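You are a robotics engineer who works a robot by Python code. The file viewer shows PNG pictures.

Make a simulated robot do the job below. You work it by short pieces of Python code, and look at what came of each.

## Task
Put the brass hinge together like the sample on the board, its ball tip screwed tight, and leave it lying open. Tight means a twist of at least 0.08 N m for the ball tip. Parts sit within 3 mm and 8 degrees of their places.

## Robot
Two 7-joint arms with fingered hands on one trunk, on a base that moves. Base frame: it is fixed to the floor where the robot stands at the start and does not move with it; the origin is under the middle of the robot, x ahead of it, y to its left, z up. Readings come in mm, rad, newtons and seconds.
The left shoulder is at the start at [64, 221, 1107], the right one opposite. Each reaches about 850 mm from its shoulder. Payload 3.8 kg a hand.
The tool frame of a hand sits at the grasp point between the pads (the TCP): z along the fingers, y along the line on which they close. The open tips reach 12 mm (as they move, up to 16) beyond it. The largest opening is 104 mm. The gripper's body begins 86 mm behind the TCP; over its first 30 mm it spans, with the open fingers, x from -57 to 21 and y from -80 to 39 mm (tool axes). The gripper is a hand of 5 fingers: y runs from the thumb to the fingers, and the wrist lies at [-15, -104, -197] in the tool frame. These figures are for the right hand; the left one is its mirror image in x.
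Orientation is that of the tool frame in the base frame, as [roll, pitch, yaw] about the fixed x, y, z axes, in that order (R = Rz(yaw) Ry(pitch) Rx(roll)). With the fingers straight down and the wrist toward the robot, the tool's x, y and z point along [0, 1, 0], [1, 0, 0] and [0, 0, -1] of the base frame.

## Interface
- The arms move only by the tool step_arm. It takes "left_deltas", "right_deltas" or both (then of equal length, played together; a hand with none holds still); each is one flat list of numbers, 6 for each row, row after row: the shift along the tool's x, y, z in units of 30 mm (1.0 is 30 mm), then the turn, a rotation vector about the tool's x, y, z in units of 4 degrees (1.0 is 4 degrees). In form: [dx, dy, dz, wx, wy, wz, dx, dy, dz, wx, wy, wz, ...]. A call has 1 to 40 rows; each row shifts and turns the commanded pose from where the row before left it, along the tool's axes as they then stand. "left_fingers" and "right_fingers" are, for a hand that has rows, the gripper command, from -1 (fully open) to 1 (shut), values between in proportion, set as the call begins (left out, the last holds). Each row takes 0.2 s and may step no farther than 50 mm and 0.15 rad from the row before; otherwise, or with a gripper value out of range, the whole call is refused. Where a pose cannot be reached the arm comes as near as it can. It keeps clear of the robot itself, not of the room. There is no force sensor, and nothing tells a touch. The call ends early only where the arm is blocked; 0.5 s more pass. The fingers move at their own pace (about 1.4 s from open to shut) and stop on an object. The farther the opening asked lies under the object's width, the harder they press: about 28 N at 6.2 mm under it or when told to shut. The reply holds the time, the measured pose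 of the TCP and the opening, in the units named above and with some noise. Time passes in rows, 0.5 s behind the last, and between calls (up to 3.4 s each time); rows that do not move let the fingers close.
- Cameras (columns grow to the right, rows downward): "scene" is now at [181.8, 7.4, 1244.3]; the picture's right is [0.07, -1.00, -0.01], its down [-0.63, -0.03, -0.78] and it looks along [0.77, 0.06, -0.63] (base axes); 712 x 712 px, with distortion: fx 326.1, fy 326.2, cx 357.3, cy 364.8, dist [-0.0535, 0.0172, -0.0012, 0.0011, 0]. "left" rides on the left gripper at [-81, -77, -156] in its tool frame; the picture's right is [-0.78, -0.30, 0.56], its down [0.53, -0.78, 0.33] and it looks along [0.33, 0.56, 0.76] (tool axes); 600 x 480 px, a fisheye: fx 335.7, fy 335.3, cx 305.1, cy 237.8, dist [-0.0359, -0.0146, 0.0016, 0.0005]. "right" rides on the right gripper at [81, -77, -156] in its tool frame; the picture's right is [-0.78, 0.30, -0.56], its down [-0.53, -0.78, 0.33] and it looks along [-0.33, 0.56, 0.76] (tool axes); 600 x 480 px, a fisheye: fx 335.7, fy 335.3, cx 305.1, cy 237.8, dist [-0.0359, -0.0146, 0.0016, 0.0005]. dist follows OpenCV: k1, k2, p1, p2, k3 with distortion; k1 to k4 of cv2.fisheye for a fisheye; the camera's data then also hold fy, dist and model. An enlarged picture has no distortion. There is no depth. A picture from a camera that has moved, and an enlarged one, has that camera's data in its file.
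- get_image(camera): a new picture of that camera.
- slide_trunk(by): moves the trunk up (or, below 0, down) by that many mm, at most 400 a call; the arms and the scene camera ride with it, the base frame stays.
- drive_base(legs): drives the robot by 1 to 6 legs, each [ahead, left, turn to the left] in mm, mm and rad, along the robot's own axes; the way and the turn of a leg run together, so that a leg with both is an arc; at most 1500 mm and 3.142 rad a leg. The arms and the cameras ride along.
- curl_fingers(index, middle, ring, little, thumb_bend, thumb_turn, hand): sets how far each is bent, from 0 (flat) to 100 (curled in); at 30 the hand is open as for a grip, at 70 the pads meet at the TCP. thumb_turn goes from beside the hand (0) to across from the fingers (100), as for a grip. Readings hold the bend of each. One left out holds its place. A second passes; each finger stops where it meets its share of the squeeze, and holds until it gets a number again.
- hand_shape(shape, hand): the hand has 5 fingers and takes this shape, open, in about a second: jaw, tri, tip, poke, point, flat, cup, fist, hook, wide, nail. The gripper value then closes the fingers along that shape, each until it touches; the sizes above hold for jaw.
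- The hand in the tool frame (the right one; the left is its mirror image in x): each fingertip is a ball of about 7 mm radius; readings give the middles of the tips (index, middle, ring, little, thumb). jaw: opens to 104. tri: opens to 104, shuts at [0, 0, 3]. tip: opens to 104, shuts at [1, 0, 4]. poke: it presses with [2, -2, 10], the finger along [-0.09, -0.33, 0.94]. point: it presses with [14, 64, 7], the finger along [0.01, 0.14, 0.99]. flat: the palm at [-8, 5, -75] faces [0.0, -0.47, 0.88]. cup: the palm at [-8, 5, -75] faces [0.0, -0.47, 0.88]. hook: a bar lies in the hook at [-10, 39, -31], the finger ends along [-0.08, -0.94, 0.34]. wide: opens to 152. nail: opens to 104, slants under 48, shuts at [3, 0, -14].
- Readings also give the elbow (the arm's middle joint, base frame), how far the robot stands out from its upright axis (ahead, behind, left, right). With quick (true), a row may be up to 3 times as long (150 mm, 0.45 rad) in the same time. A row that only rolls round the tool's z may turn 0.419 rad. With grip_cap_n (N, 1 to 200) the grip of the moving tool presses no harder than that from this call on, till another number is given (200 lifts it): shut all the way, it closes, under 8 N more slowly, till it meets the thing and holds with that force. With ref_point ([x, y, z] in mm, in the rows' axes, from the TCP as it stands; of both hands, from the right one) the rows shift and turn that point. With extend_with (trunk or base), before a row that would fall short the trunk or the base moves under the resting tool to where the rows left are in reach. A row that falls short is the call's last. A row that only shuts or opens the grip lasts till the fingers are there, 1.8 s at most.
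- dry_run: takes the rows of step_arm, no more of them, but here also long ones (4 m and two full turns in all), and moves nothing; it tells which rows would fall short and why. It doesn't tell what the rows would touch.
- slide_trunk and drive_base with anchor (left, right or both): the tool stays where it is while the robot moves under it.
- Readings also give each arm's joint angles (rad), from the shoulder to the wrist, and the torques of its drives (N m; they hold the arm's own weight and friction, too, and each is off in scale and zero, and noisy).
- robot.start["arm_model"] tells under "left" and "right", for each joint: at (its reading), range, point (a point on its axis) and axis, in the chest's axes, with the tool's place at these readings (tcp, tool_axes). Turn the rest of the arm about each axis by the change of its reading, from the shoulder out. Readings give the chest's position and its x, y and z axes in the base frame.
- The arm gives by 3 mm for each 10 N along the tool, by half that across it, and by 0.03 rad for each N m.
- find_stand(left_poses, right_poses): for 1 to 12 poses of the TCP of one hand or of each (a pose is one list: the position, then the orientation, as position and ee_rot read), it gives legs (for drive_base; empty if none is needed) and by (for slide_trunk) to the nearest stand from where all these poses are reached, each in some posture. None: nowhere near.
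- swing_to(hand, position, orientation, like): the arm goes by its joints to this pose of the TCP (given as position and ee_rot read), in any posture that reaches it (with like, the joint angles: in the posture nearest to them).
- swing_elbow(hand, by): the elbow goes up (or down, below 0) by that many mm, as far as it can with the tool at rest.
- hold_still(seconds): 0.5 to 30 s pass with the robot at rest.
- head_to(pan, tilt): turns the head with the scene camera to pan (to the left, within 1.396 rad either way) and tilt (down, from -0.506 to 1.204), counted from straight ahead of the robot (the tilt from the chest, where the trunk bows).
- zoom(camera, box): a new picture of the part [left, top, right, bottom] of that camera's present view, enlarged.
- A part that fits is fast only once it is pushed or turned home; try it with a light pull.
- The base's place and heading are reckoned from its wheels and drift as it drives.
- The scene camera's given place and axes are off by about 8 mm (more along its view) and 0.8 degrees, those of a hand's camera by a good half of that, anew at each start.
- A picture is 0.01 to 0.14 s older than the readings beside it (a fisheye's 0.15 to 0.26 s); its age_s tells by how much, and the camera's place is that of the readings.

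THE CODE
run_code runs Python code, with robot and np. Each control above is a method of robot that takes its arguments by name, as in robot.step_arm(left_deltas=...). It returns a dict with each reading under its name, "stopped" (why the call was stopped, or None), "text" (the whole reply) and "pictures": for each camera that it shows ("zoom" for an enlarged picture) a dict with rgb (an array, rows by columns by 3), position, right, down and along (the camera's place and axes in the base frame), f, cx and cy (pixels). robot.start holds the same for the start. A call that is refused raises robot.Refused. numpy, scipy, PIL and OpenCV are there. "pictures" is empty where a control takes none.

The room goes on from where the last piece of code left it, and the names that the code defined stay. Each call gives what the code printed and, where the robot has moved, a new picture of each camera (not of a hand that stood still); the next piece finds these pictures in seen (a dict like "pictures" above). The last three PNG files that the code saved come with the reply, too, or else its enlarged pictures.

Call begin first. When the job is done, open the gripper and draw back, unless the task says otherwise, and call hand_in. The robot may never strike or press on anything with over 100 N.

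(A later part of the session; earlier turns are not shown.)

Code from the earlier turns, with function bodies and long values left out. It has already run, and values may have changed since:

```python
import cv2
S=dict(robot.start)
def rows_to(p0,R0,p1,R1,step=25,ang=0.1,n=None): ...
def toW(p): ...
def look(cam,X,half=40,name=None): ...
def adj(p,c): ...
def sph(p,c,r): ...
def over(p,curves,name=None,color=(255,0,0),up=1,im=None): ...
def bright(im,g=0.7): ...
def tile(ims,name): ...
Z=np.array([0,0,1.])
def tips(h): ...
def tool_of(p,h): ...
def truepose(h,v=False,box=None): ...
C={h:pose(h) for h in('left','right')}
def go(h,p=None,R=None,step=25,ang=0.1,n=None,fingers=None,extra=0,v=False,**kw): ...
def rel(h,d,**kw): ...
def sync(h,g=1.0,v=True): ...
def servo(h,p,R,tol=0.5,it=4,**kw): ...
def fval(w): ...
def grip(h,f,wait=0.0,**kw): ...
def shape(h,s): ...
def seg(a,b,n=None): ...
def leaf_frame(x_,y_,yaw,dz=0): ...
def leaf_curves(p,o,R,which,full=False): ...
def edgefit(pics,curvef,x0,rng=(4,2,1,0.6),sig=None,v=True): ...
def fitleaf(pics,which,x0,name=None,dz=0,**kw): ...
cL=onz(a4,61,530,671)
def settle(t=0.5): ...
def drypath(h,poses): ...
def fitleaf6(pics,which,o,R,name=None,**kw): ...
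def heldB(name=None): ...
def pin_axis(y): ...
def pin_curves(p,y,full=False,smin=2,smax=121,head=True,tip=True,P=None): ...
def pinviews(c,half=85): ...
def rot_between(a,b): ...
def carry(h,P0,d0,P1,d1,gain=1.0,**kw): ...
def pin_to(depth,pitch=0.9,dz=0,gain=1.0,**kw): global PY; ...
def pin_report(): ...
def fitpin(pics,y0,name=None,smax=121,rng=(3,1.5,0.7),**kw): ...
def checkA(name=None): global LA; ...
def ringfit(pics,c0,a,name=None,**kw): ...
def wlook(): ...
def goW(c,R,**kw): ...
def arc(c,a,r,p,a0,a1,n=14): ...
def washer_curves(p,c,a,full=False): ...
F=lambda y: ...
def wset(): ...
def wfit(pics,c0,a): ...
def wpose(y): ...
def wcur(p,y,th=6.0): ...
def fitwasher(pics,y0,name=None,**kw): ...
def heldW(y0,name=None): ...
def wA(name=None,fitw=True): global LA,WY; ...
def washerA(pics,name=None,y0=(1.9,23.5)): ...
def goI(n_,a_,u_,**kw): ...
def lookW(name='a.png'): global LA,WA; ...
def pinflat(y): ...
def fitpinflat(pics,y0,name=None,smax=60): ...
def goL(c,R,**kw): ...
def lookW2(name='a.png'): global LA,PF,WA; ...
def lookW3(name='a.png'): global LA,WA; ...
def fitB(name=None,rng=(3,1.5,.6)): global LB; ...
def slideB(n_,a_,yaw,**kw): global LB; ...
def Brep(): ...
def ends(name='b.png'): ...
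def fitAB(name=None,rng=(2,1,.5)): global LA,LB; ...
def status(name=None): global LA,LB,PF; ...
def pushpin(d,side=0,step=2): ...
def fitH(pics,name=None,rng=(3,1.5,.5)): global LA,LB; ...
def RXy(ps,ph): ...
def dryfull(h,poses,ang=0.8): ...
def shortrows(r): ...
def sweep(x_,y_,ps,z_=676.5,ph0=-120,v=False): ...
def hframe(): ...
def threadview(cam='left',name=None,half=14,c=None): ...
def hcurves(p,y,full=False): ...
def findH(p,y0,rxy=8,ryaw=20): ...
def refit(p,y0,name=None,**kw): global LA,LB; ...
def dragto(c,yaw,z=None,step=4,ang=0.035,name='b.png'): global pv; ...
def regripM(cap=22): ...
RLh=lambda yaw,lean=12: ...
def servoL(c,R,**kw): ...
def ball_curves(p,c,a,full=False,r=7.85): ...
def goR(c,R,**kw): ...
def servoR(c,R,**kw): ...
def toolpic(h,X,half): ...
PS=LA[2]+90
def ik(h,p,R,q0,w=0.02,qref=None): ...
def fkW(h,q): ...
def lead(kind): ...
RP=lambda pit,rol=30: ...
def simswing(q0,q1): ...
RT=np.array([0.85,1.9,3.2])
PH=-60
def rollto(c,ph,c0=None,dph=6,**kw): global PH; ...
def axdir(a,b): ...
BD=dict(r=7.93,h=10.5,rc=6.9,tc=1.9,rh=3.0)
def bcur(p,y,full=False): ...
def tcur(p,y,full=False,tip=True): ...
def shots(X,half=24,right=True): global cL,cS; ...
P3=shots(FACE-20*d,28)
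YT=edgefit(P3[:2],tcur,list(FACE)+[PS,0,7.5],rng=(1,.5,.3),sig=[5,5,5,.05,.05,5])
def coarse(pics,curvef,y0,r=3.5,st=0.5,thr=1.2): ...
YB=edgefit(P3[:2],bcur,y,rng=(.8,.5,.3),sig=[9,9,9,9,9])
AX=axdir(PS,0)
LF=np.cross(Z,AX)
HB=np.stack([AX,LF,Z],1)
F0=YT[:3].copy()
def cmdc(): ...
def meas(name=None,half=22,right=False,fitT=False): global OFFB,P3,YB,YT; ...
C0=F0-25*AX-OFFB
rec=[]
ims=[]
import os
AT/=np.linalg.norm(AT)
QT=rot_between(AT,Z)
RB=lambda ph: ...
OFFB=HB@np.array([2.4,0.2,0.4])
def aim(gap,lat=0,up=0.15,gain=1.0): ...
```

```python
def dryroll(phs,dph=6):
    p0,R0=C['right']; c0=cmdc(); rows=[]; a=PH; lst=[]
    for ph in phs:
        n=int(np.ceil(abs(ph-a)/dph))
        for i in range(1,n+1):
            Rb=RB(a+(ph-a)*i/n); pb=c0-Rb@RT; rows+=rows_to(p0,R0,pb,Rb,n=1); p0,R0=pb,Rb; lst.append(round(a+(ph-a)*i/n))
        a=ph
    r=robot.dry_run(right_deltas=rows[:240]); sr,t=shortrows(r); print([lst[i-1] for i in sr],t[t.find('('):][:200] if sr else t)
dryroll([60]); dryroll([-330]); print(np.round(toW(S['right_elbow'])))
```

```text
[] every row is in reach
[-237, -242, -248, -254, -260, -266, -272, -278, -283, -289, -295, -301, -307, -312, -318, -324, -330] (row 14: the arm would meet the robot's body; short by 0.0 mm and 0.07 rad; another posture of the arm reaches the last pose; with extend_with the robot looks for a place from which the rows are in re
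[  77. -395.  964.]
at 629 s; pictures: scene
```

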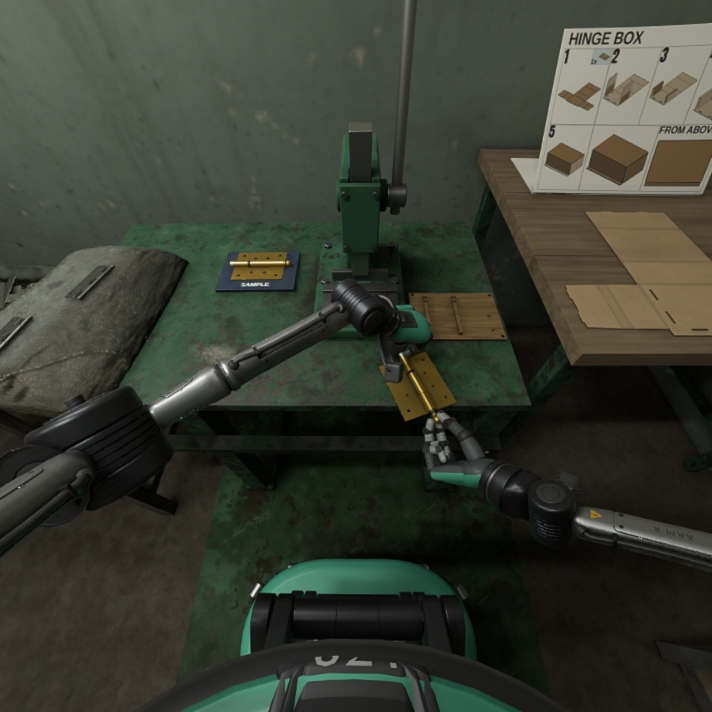

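```python
c=cmdc()-2.5*AX; goR(c,RB(PH)); rollto(c,-218); rollto(c,-212); settle(); print(S['right_joint angles'])
meas(fitT=True)
goR(aim(9.5),RB(PH),step=2); settle(); meas(fitT=True)
goR(aim(8.3),RB(PH),step=2); settle(); meas('a.png',half=16,right=True,fitT=True); dryroll([24])
```

```text
[0.616, 0.876, -1.593, 2.035, -0.663, -1.302, -1.941]
ph -212 collar gap 10.10 lat 2.08 up 2.24 tilt [-0.7  0.8] true-cmd [3.72 2.17 3.29] w 7.0 ('face', array([ 0.  , -0.05, -0.05]), np.float64(7.59))
ph -212 collar gap 9.40 lat 0.17 up 0.51 tilt [-0.7  0.7] true-cmd [3.84 2.37 3.69] w 7.0 ('face', array([ 0.02, -0.02, -0.03]), np.float64(7.58))
ph -212 collar gap 9.06 lat -2.20 up -3.32 tilt [0.3 2. ] true-cmd [ 3.04 -0.01  0.05] w 7.7 ('face', array([-0.02, -0.01,  0.04]), np.float64(7.57))
[] every row is in reach
at 635 s; pictures: scene, right, a.png
```

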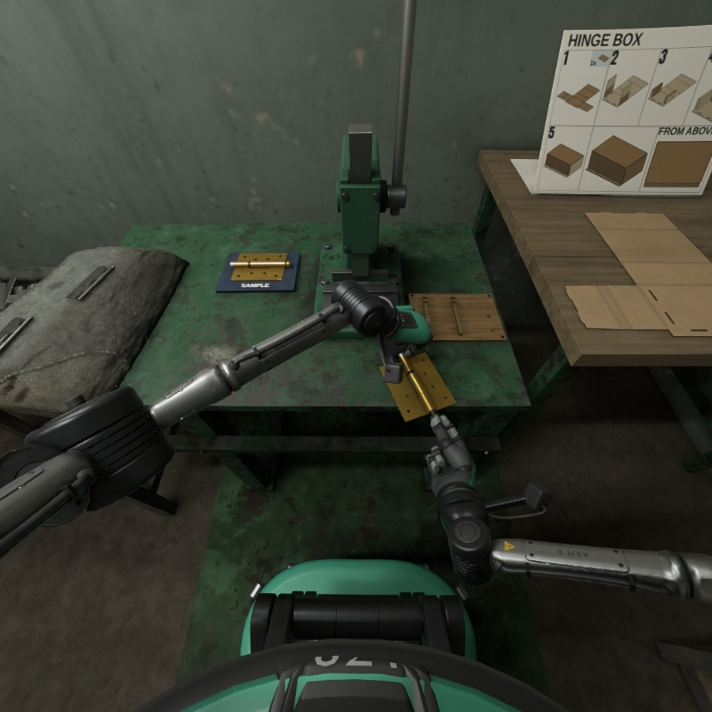

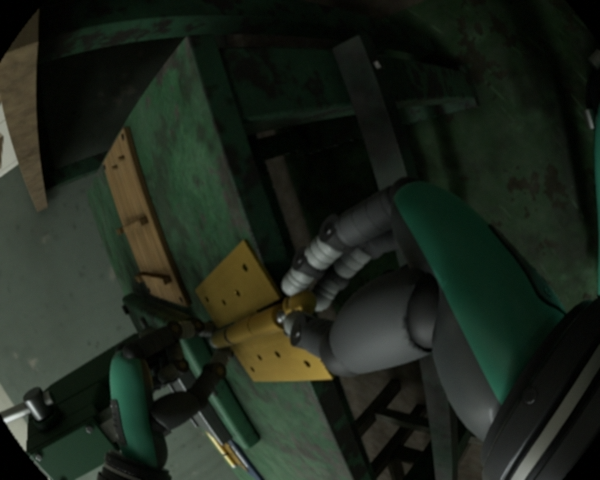

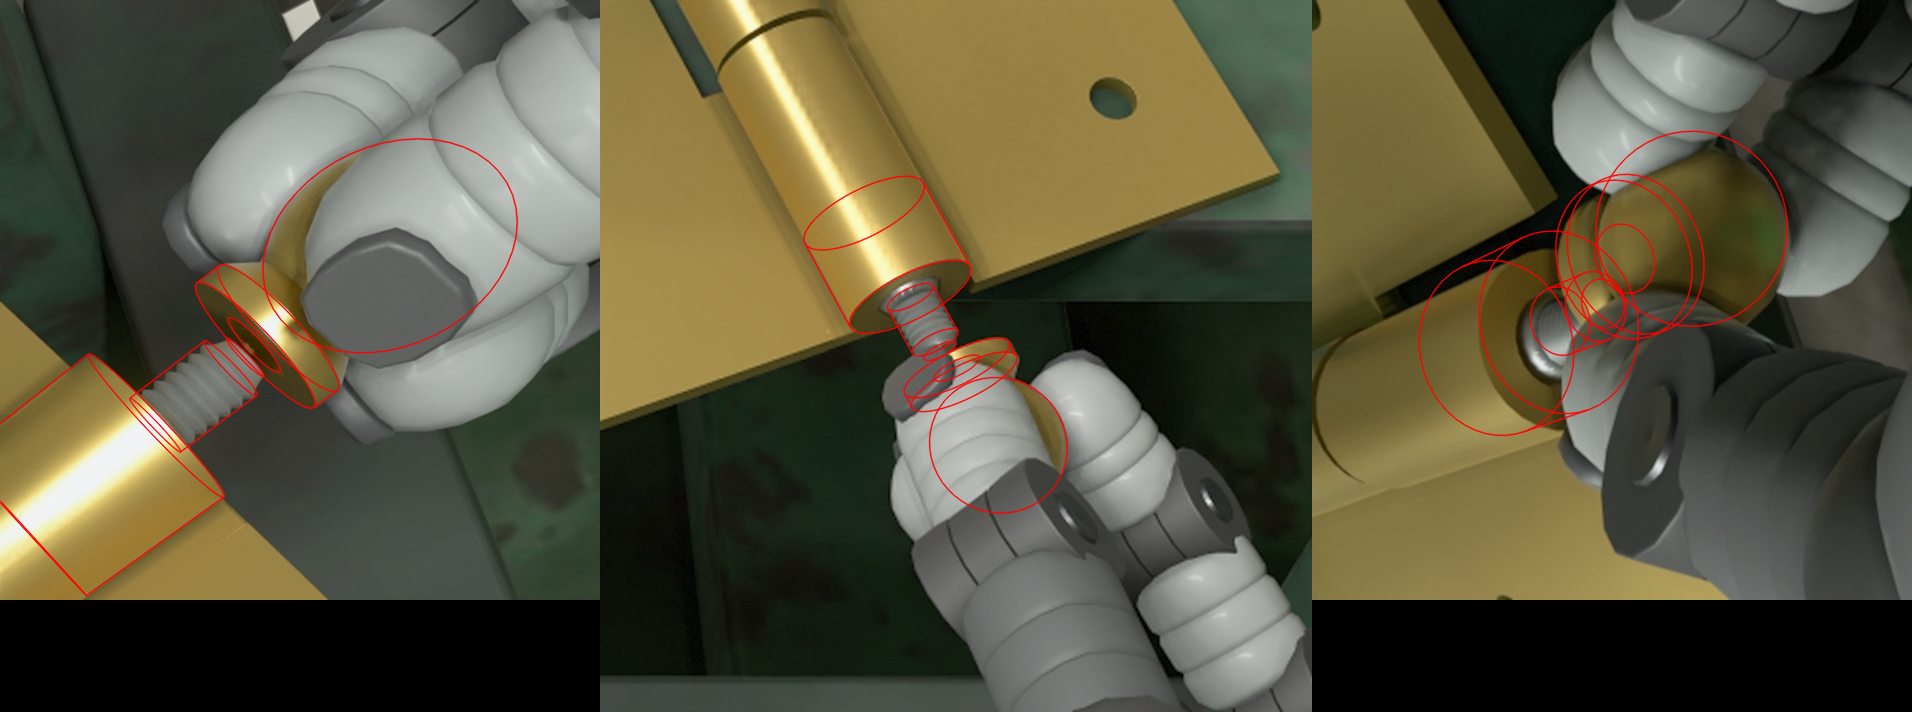

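```python
def meas(name=None,half=16,right=False,fitT=True,r=1.0):
    global YB,YT,P3,OFFB
    g=cmdc()+OFFB; P3=shots(g+11*AX,half,right)
    y=coarse(P3[:2],bcur,list(g)+[PS,0],r=r,st=0.25 if r<1.6 else 0.5); YB=edgefit(P3[:2],bcur,y,rng=(.6,.4,.3),sig=[2,2,2,4,4],v=False)
    if fitT: YT=edgefit(P3[:2],lambda p,y:tcur(p,y,tip=False),coarse(P3[:2],lambda p,y:tcur(p,y,tip=False),YT,r=1,st=.25),rng=(.6,.4,.3),sig=[2,2,2,.05,.05,.01],v=False)
    OFFB=YB[:3]-cmdc(); f=YB[:3]+BD['h']*axdir(*YB[3:]); q=HB.T@(f-YT[:3])
    print('ph',PH,'collar gap %.2f lat %.2f up %.2f'%(-q[0],q[1],q[2]),'tilt',np.round(YB[3:]-[PS,0],1),'true-cmd',np.round(HB.T@OFFB,2),'w',S['right_width'],S['left_width'],'face',np.round(HB.T@(YT[:3]-F0),2))
    ims=[over(p,bcur(p,YB,True)+tcur(p,YT,True),im=bright(p['rgb'])) for p in P3]
    if name: tile(ims,name)
    return ims
goR(aim(9.2),RB(PH),step=2); settle(); meas('a.png',right=True)
```

```text
ph -212 collar gap 9.61 lat 0.16 up 0.14 tilt [-0.6 -0.2] true-cmd [2.64 0.35 0.44] w 7.7 9.5 face [-0.    0.02  0.03]
at 636 s; pictures: scene, right, a.png
```

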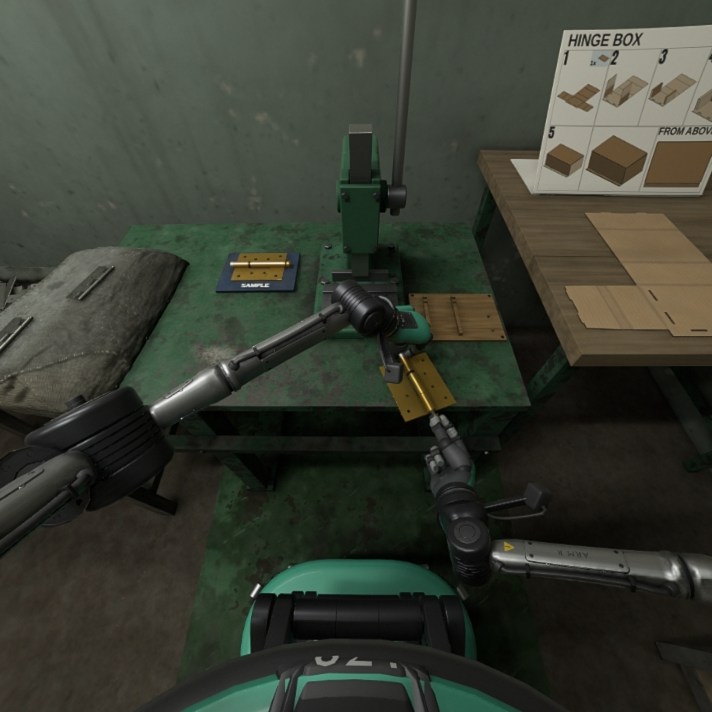

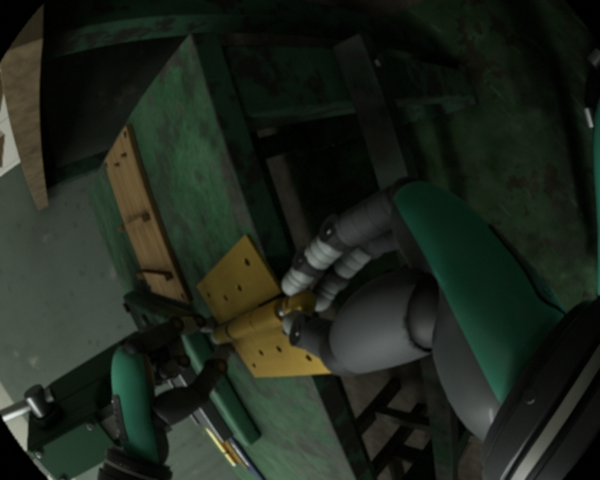

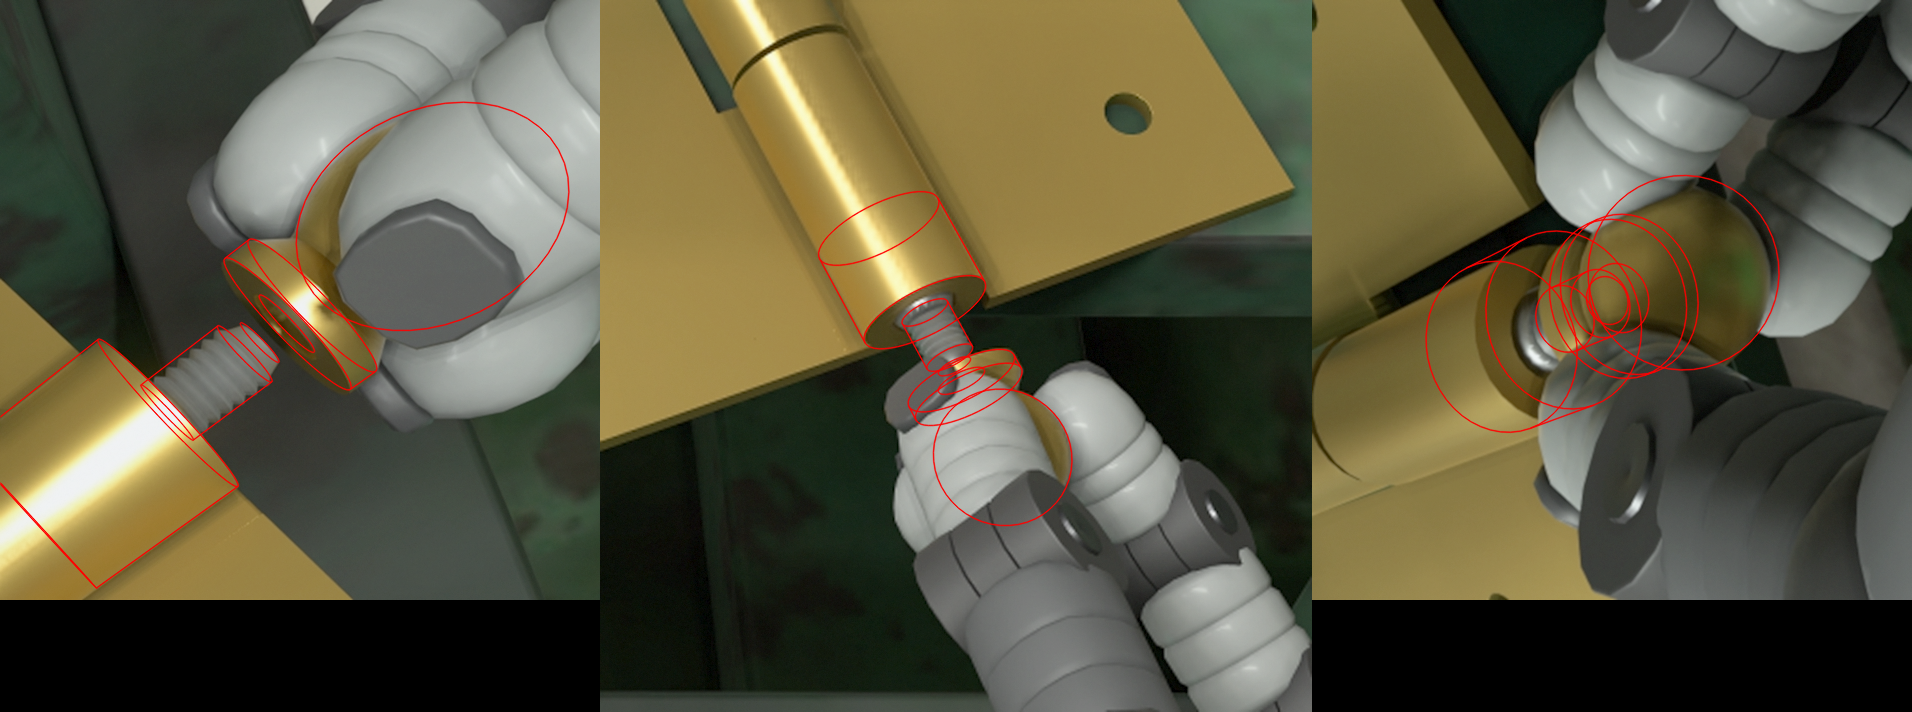

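```python
goR(aim(7.9,up=0.05),RB(PH),step=1); settle(); meas()
goR(aim(6.9,up=0.05),RB(PH),step=1); settle(); meas('a.png',right=True)
for k in range(2):
    goR(cmdc()+1.0*AX,RB(PH)); settle(); meas('bc'[k]+'.png',right=True)
```

```text
ph -212 collar gap 7.38 lat -0.57 up 0.49 tilt [0.4 2.1] true-cmd [ 3.15 -0.44  0.46] w 7.7 9.5 face [-0.02 -0.02  0.05]
ph -212 collar gap 7.00 lat 0.43 up 0.18 tilt [0.4 2. ] true-cmd [3.07 0.02 0.53] w 7.7 9.5 face [ 0.01  0.   -0.05]
ph -212 collar gap 6.01 lat -0.04 up 0.84 tilt [0.3 1.6] true-cmd [ 3.05 -0.47  1.3 ] w 7.7 9.5 face [-0.01 -0.03 -0.  ]
ph -212 collar gap 4.76 lat 0.36 up 0.19 tilt [ 0.  -0.2] true-cmd [3.25 0.   0.97] w 7.7 9.5 face [-0.05 -0.01 -0.02]
at 640 s; pictures: scene, right, a.png, b.png, c.png
```

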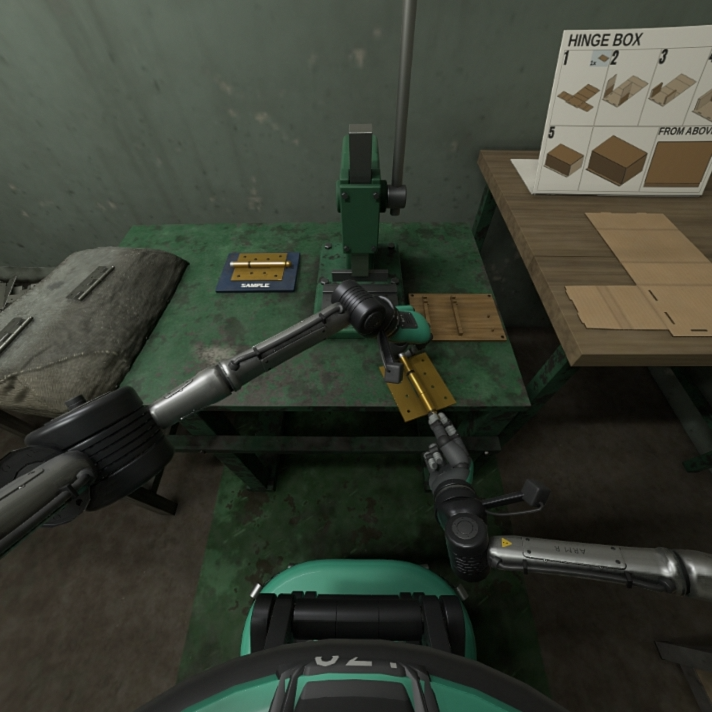

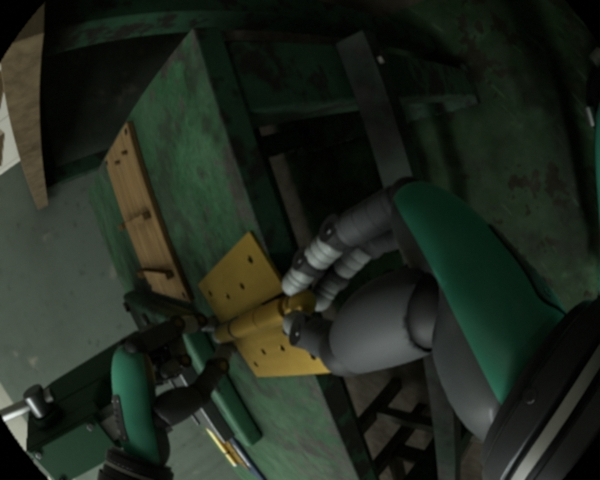

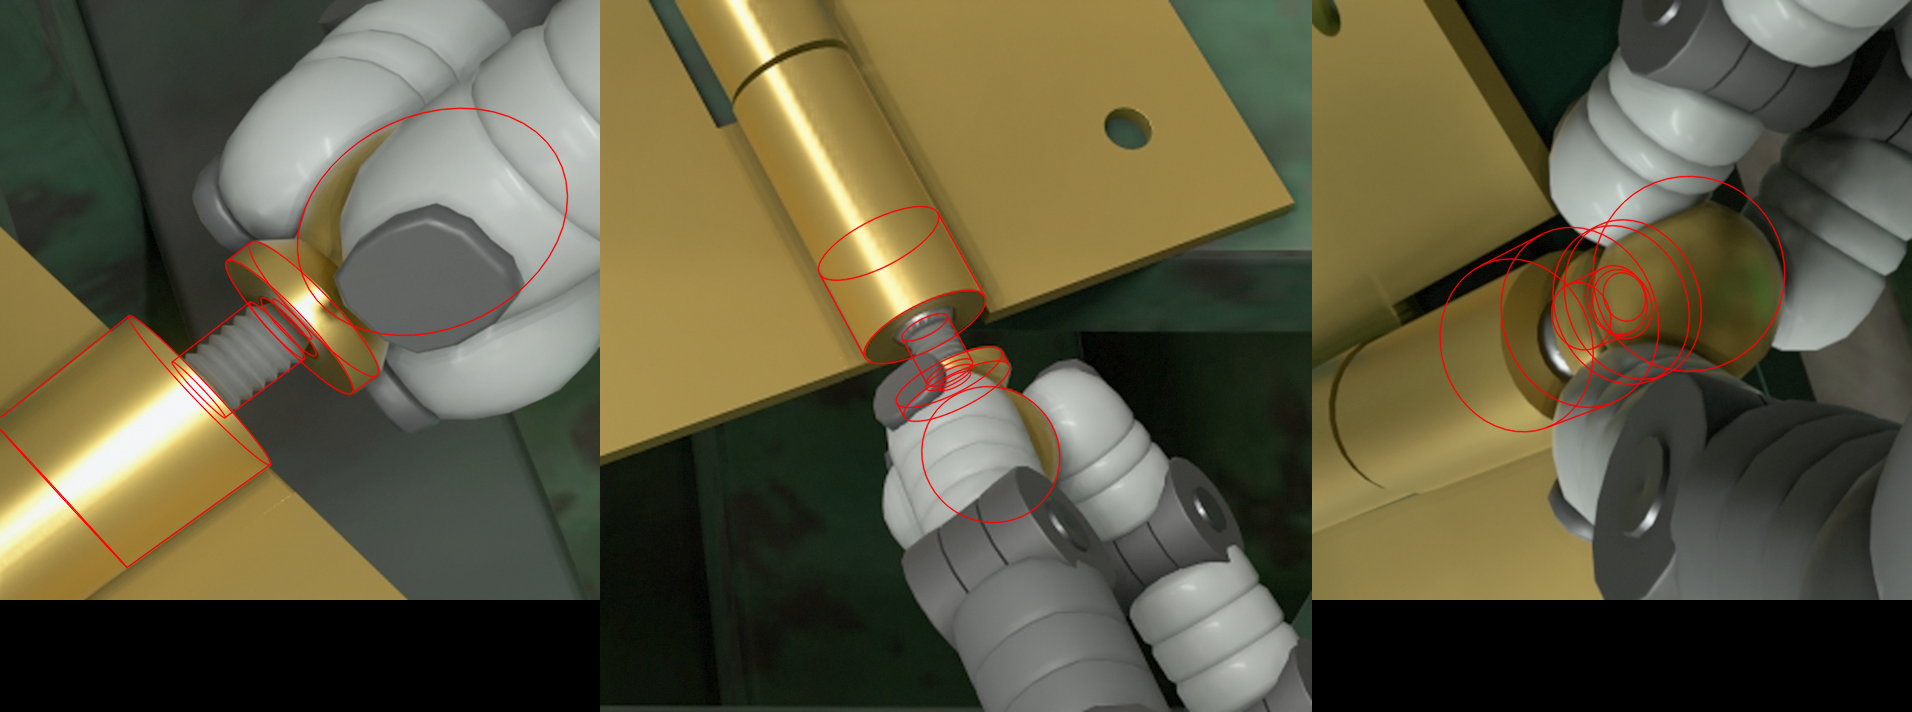

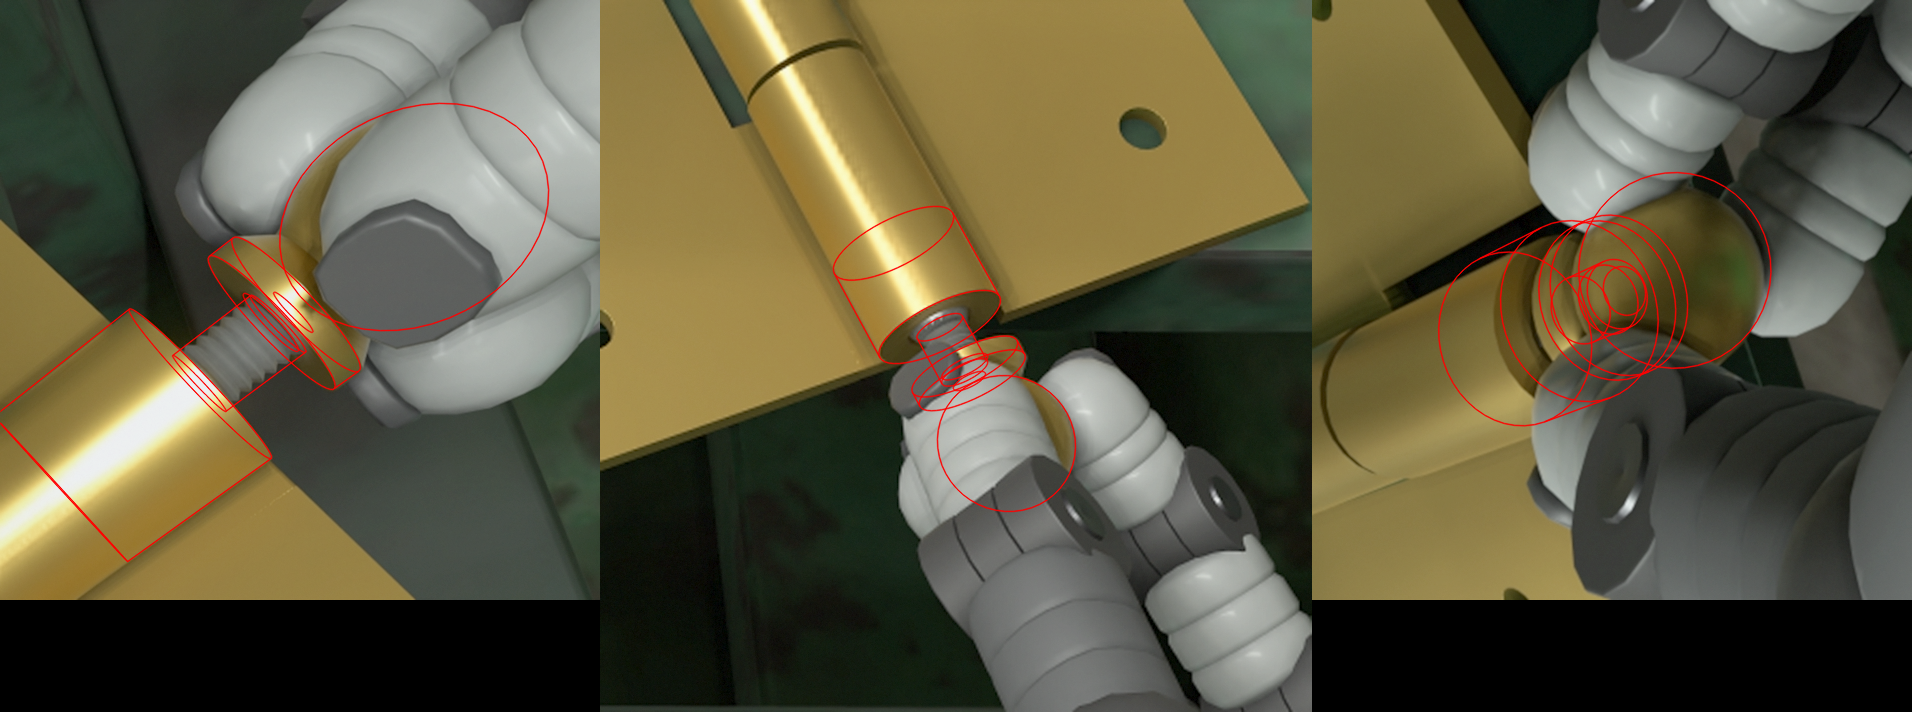

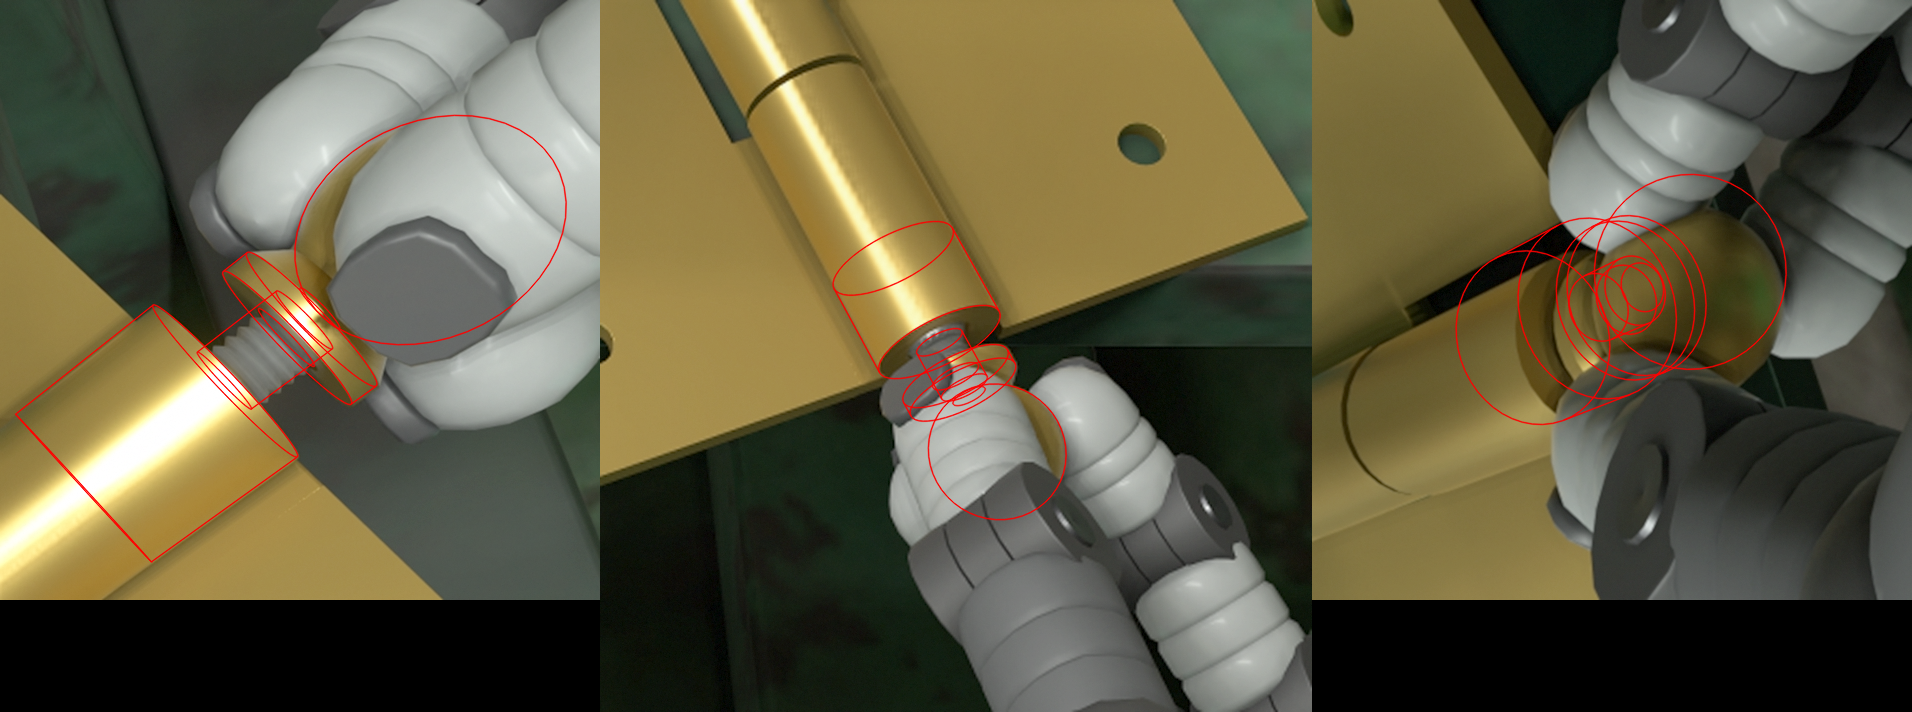

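```python
HEADP=YT[:3]+124.2*AX
def headpic(half=12):
    p=adj(look('left',HEADP+2*AX,half),cL); return p
def gappic(half=8):
    p=adj(look('left',YT[:3]-3*AX,half),cL); return p
def marks(p,ks=range(0,8)): return [arc(YT[:3]-k*AX,AX,3.0,p,-90,-60,4) for k in ks]
ims=[]
for k in range(3):
    if k: goR(cmdc()+1.0*AX,RB(PH)); settle(); meas()
    g=gappic(); h=headpic()
    ims.append(np.concatenate([cv2.resize(over(g,marks(g),im=bright(g['rgb'])),(500,500)),cv2.resize(over(h,[arc(HEADP,AX,8,h,-80,80)],im=bright(h['rgb'])),(500,500))],0))
tile(ims,'a.png')
```

```text
ph -212 collar gap 4.75 lat 0.34 up 0.17 tilt [0.1 0. ] true-cmd [ 2.26 -0.04  0.9 ] w 7.7 9.5 face [-0.06 -0.02 -0.02]
ph -212 collar gap 4.21 lat -0.01 up -0.02 tilt [0.2 0.3] true-cmd [ 1.82 -0.45  0.58] w 7.7 9.5 face [-0.03 -0.06 -0.09]
at 642 s; pictures: scene, a.png
```

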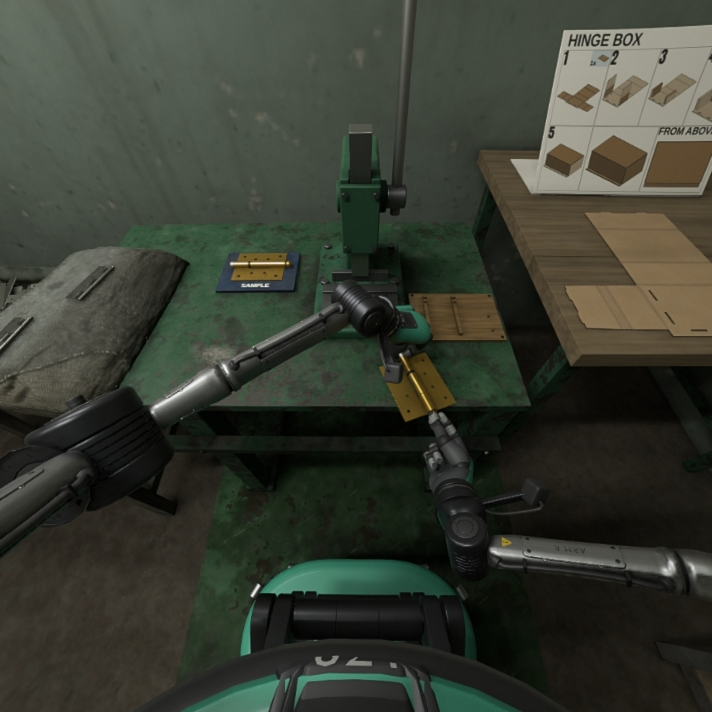

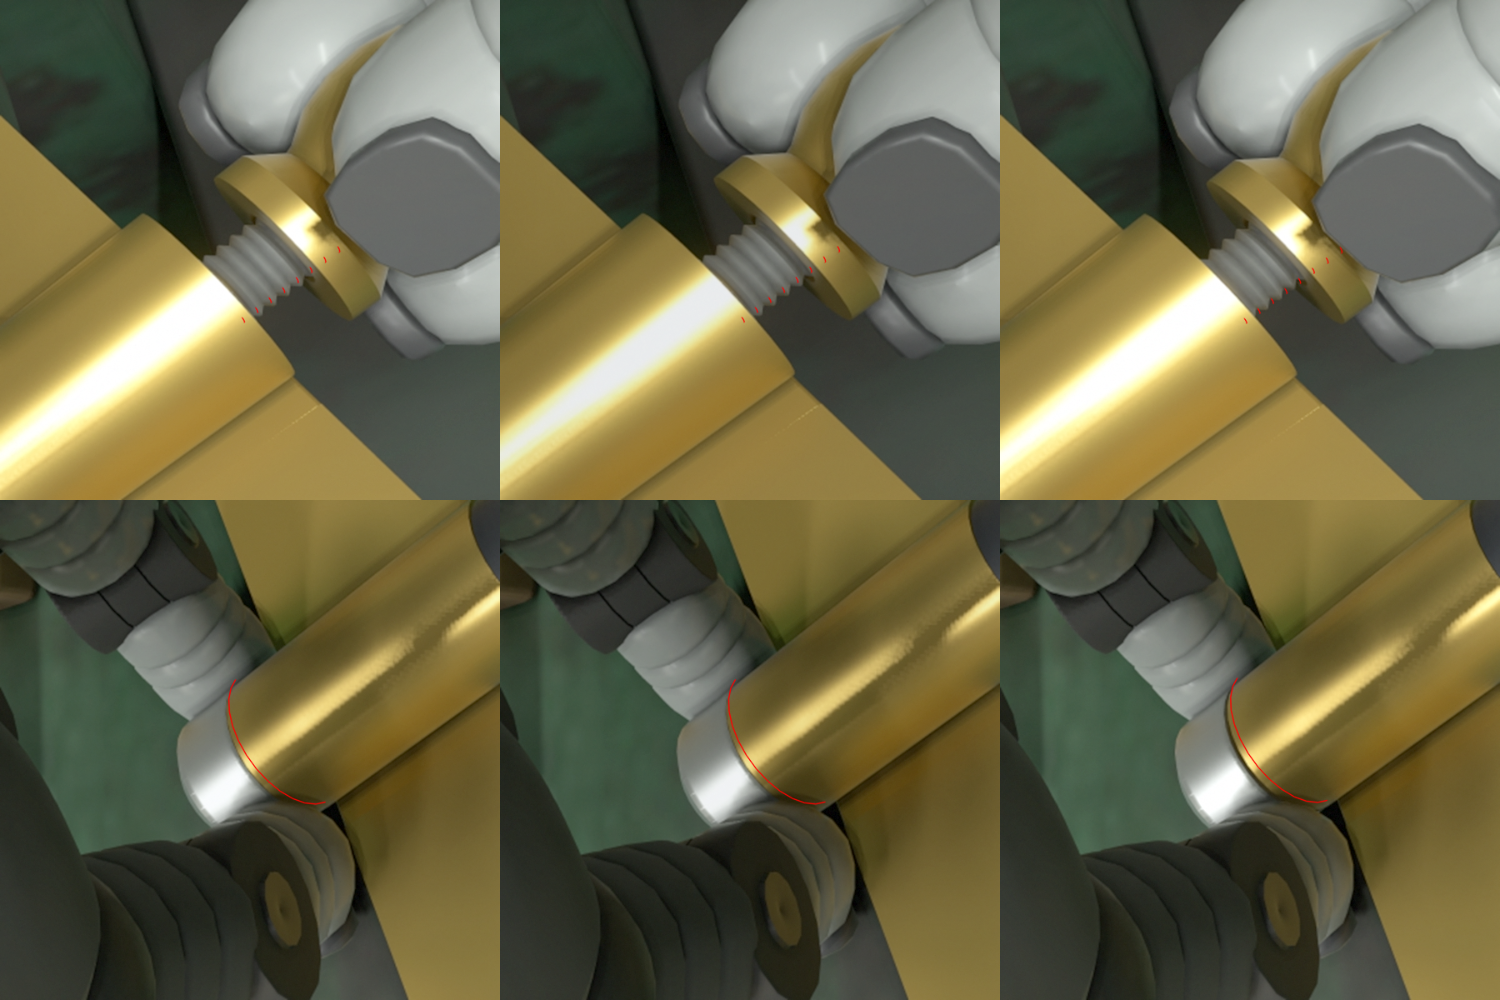

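```python
def strip():
    g=gappic(9); h=headpic()
    return np.concatenate([cv2.resize(over(g,marks(g),im=bright(g['rgb'])),(450,450)),cv2.resize(bright(h['rgb']),(450,450))],0)
ims=[]
for ph in(-180,-150,-115,-80):
    rollto(cmdc()+(ph-PH)/360*AX,ph,dph=4); meas('b.png'); ims.append(strip()); print(S['right_joint angles'])
tile(ims,'a.png')
```

```text
ph -180 collar gap 3.68 lat 0.33 up 0.02 tilt [0.4 0.1] true-cmd [ 2.3  -0.34  0.7 ] w 7.7 11.9 face [-0.   -0.25 -0.06]
[0.618, 1.056, -1.482, 2.129, -0.489, -0.843, -1.581]
ph -150 collar gap 4.22 lat -0.11 up 0.27 tilt [0.4 0.2] true-cmd [ 1.67 -0.21  0.96] w 7.6 11.0 face [-0.    0.31 -0.04]
[0.503, 1.168, -1.306, 2.08, -0.663, -0.34, -0.993]
ph -115 collar gap 4.25 lat 0.23 up 0.61 tilt [0.1 0.1] true-cmd [1.58 0.3  1.36] w 7.6 11.3 face [0.04 0.43 0.  ]
[-0.215, 0.771, -0.335, 1.88, -0.929, 0.466, -0.602]
ph -80 collar gap 4.00 lat 0.27 up 1.14 tilt [ 0.4 -0.2] true-cmd [ 1.79 -0.64  2.59] w 7.5 10.4 face [ 0.09 -0.49  0.66]
[-0.154, 0.567, -0.265, 1.59, -0.571, 0.923, -0.536]
at 651 s; pictures: scene, right, b.png, a.png
```

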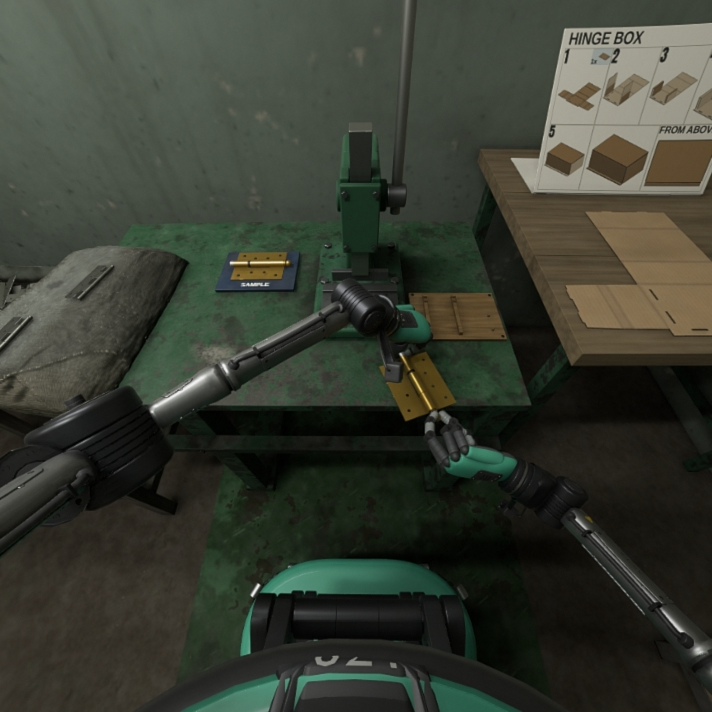

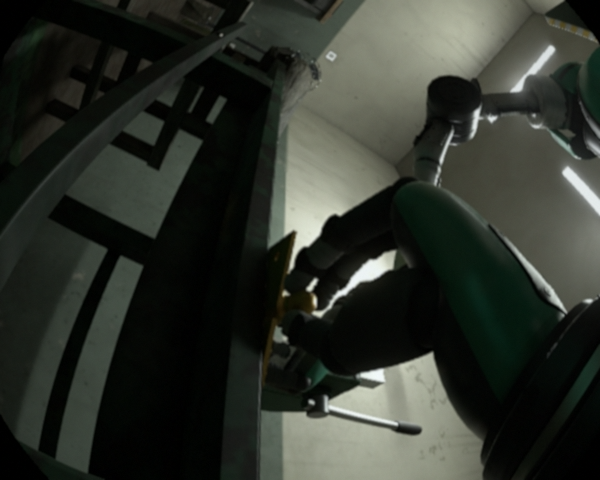

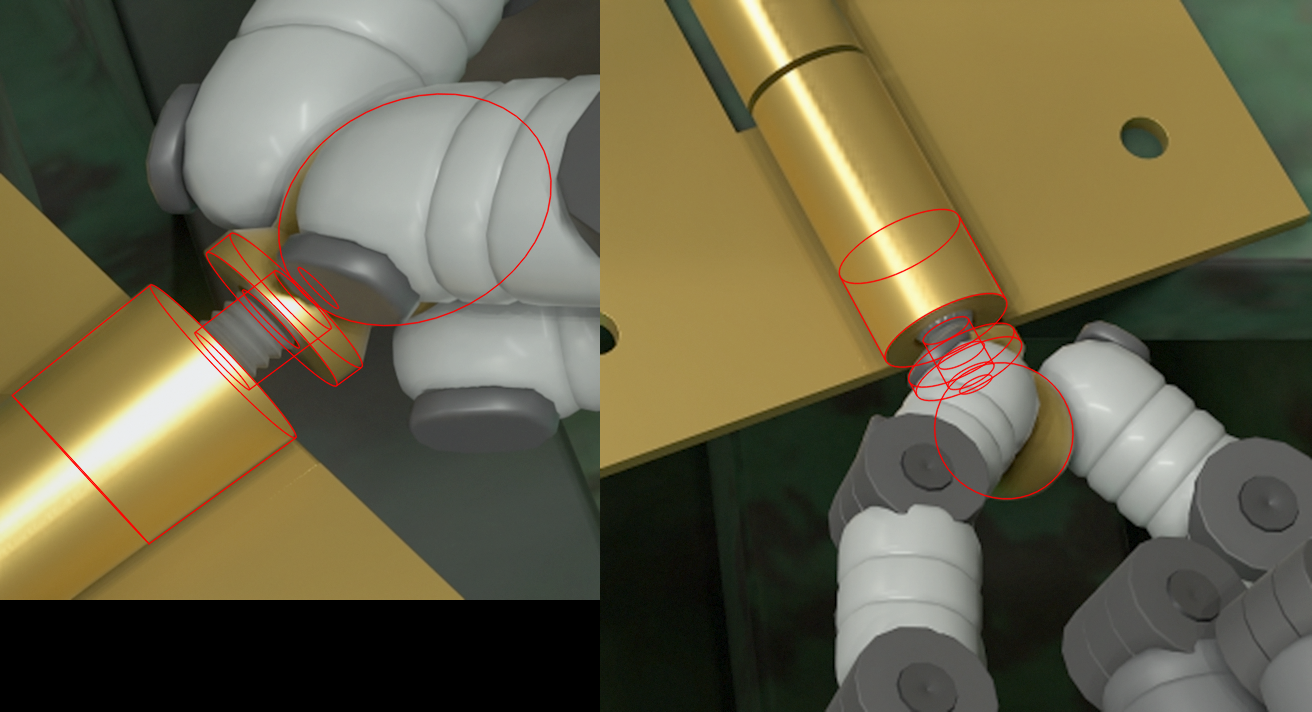

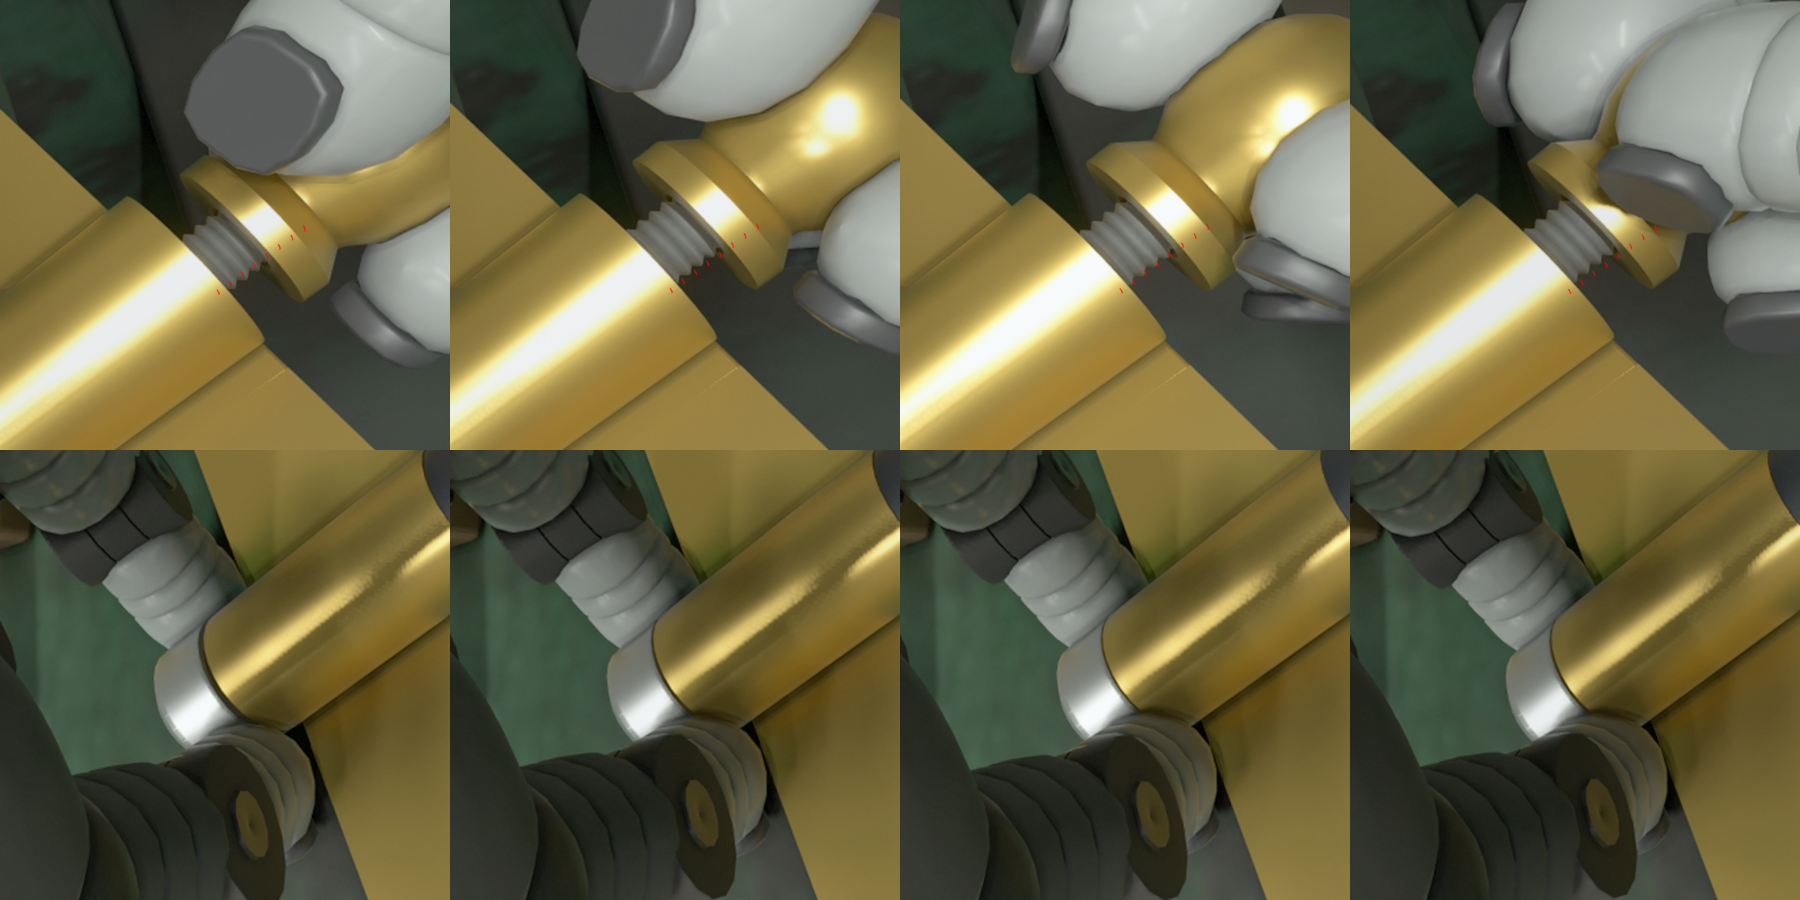

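```python
ims=[]
rollto(cmdc()+0.1*AX+[0,0,-1.0],-50,dph=4); OFFB=HB@[1.8,-0.3,2.0]; meas(); ims.append(strip())
dryroll([40])
rollto(cmdc()+0.15*AX,0,dph=4); meas(); ims.append(strip())
rollto(cmdc()+0.1*AX,36,dph=4); meas('b.png'); ims.append(strip()); print(S['right_joint angles'])
CP=cmdc()
goR(CP-3.5*AX,RB(PH),step=1); settle(); OFFB=OFFB+2*AX; meas('c.png',r=2); ims.append(strip())
tile(ims,'a.png')
```

```text
ph -50 collar gap 4.10 lat 0.02 up 0.54 tilt [ 1.1 -0. ] true-cmd [ 1.7  -1.69  2.17] w 7.8 10.4 face [ 0.2  -1.17 -0.14]
[] every row is in reach
ph 0 collar gap 4.24 lat -0.49 up -0.11 tilt [1.4 0.2] true-cmd [ 1.47 -2.76  1.7 ] w 7.2 10.3 face [ 0.27 -1.68  0.08]
ph 36 collar gap 4.14 lat 0.19 up -0.31 tilt [1.1 0.3] true-cmd [ 1.45 -2.21  1.34] w 7.1 10.8 face [ 0.25 -1.86 -0.07]
[-0.044, 0.202, -0.494, 1.166, 0.541, 1.351, 0.354]
ph 36 collar gap 4.16 lat 0.15 up -0.11 tilt [1.3 0.2] true-cmd [ 4.09 -1.83  1.65] w 5.1 10.4 face [-0.59 -1.41  0.03]
at 660 s; pictures: scene, right, b.png, c.png, a.png
```

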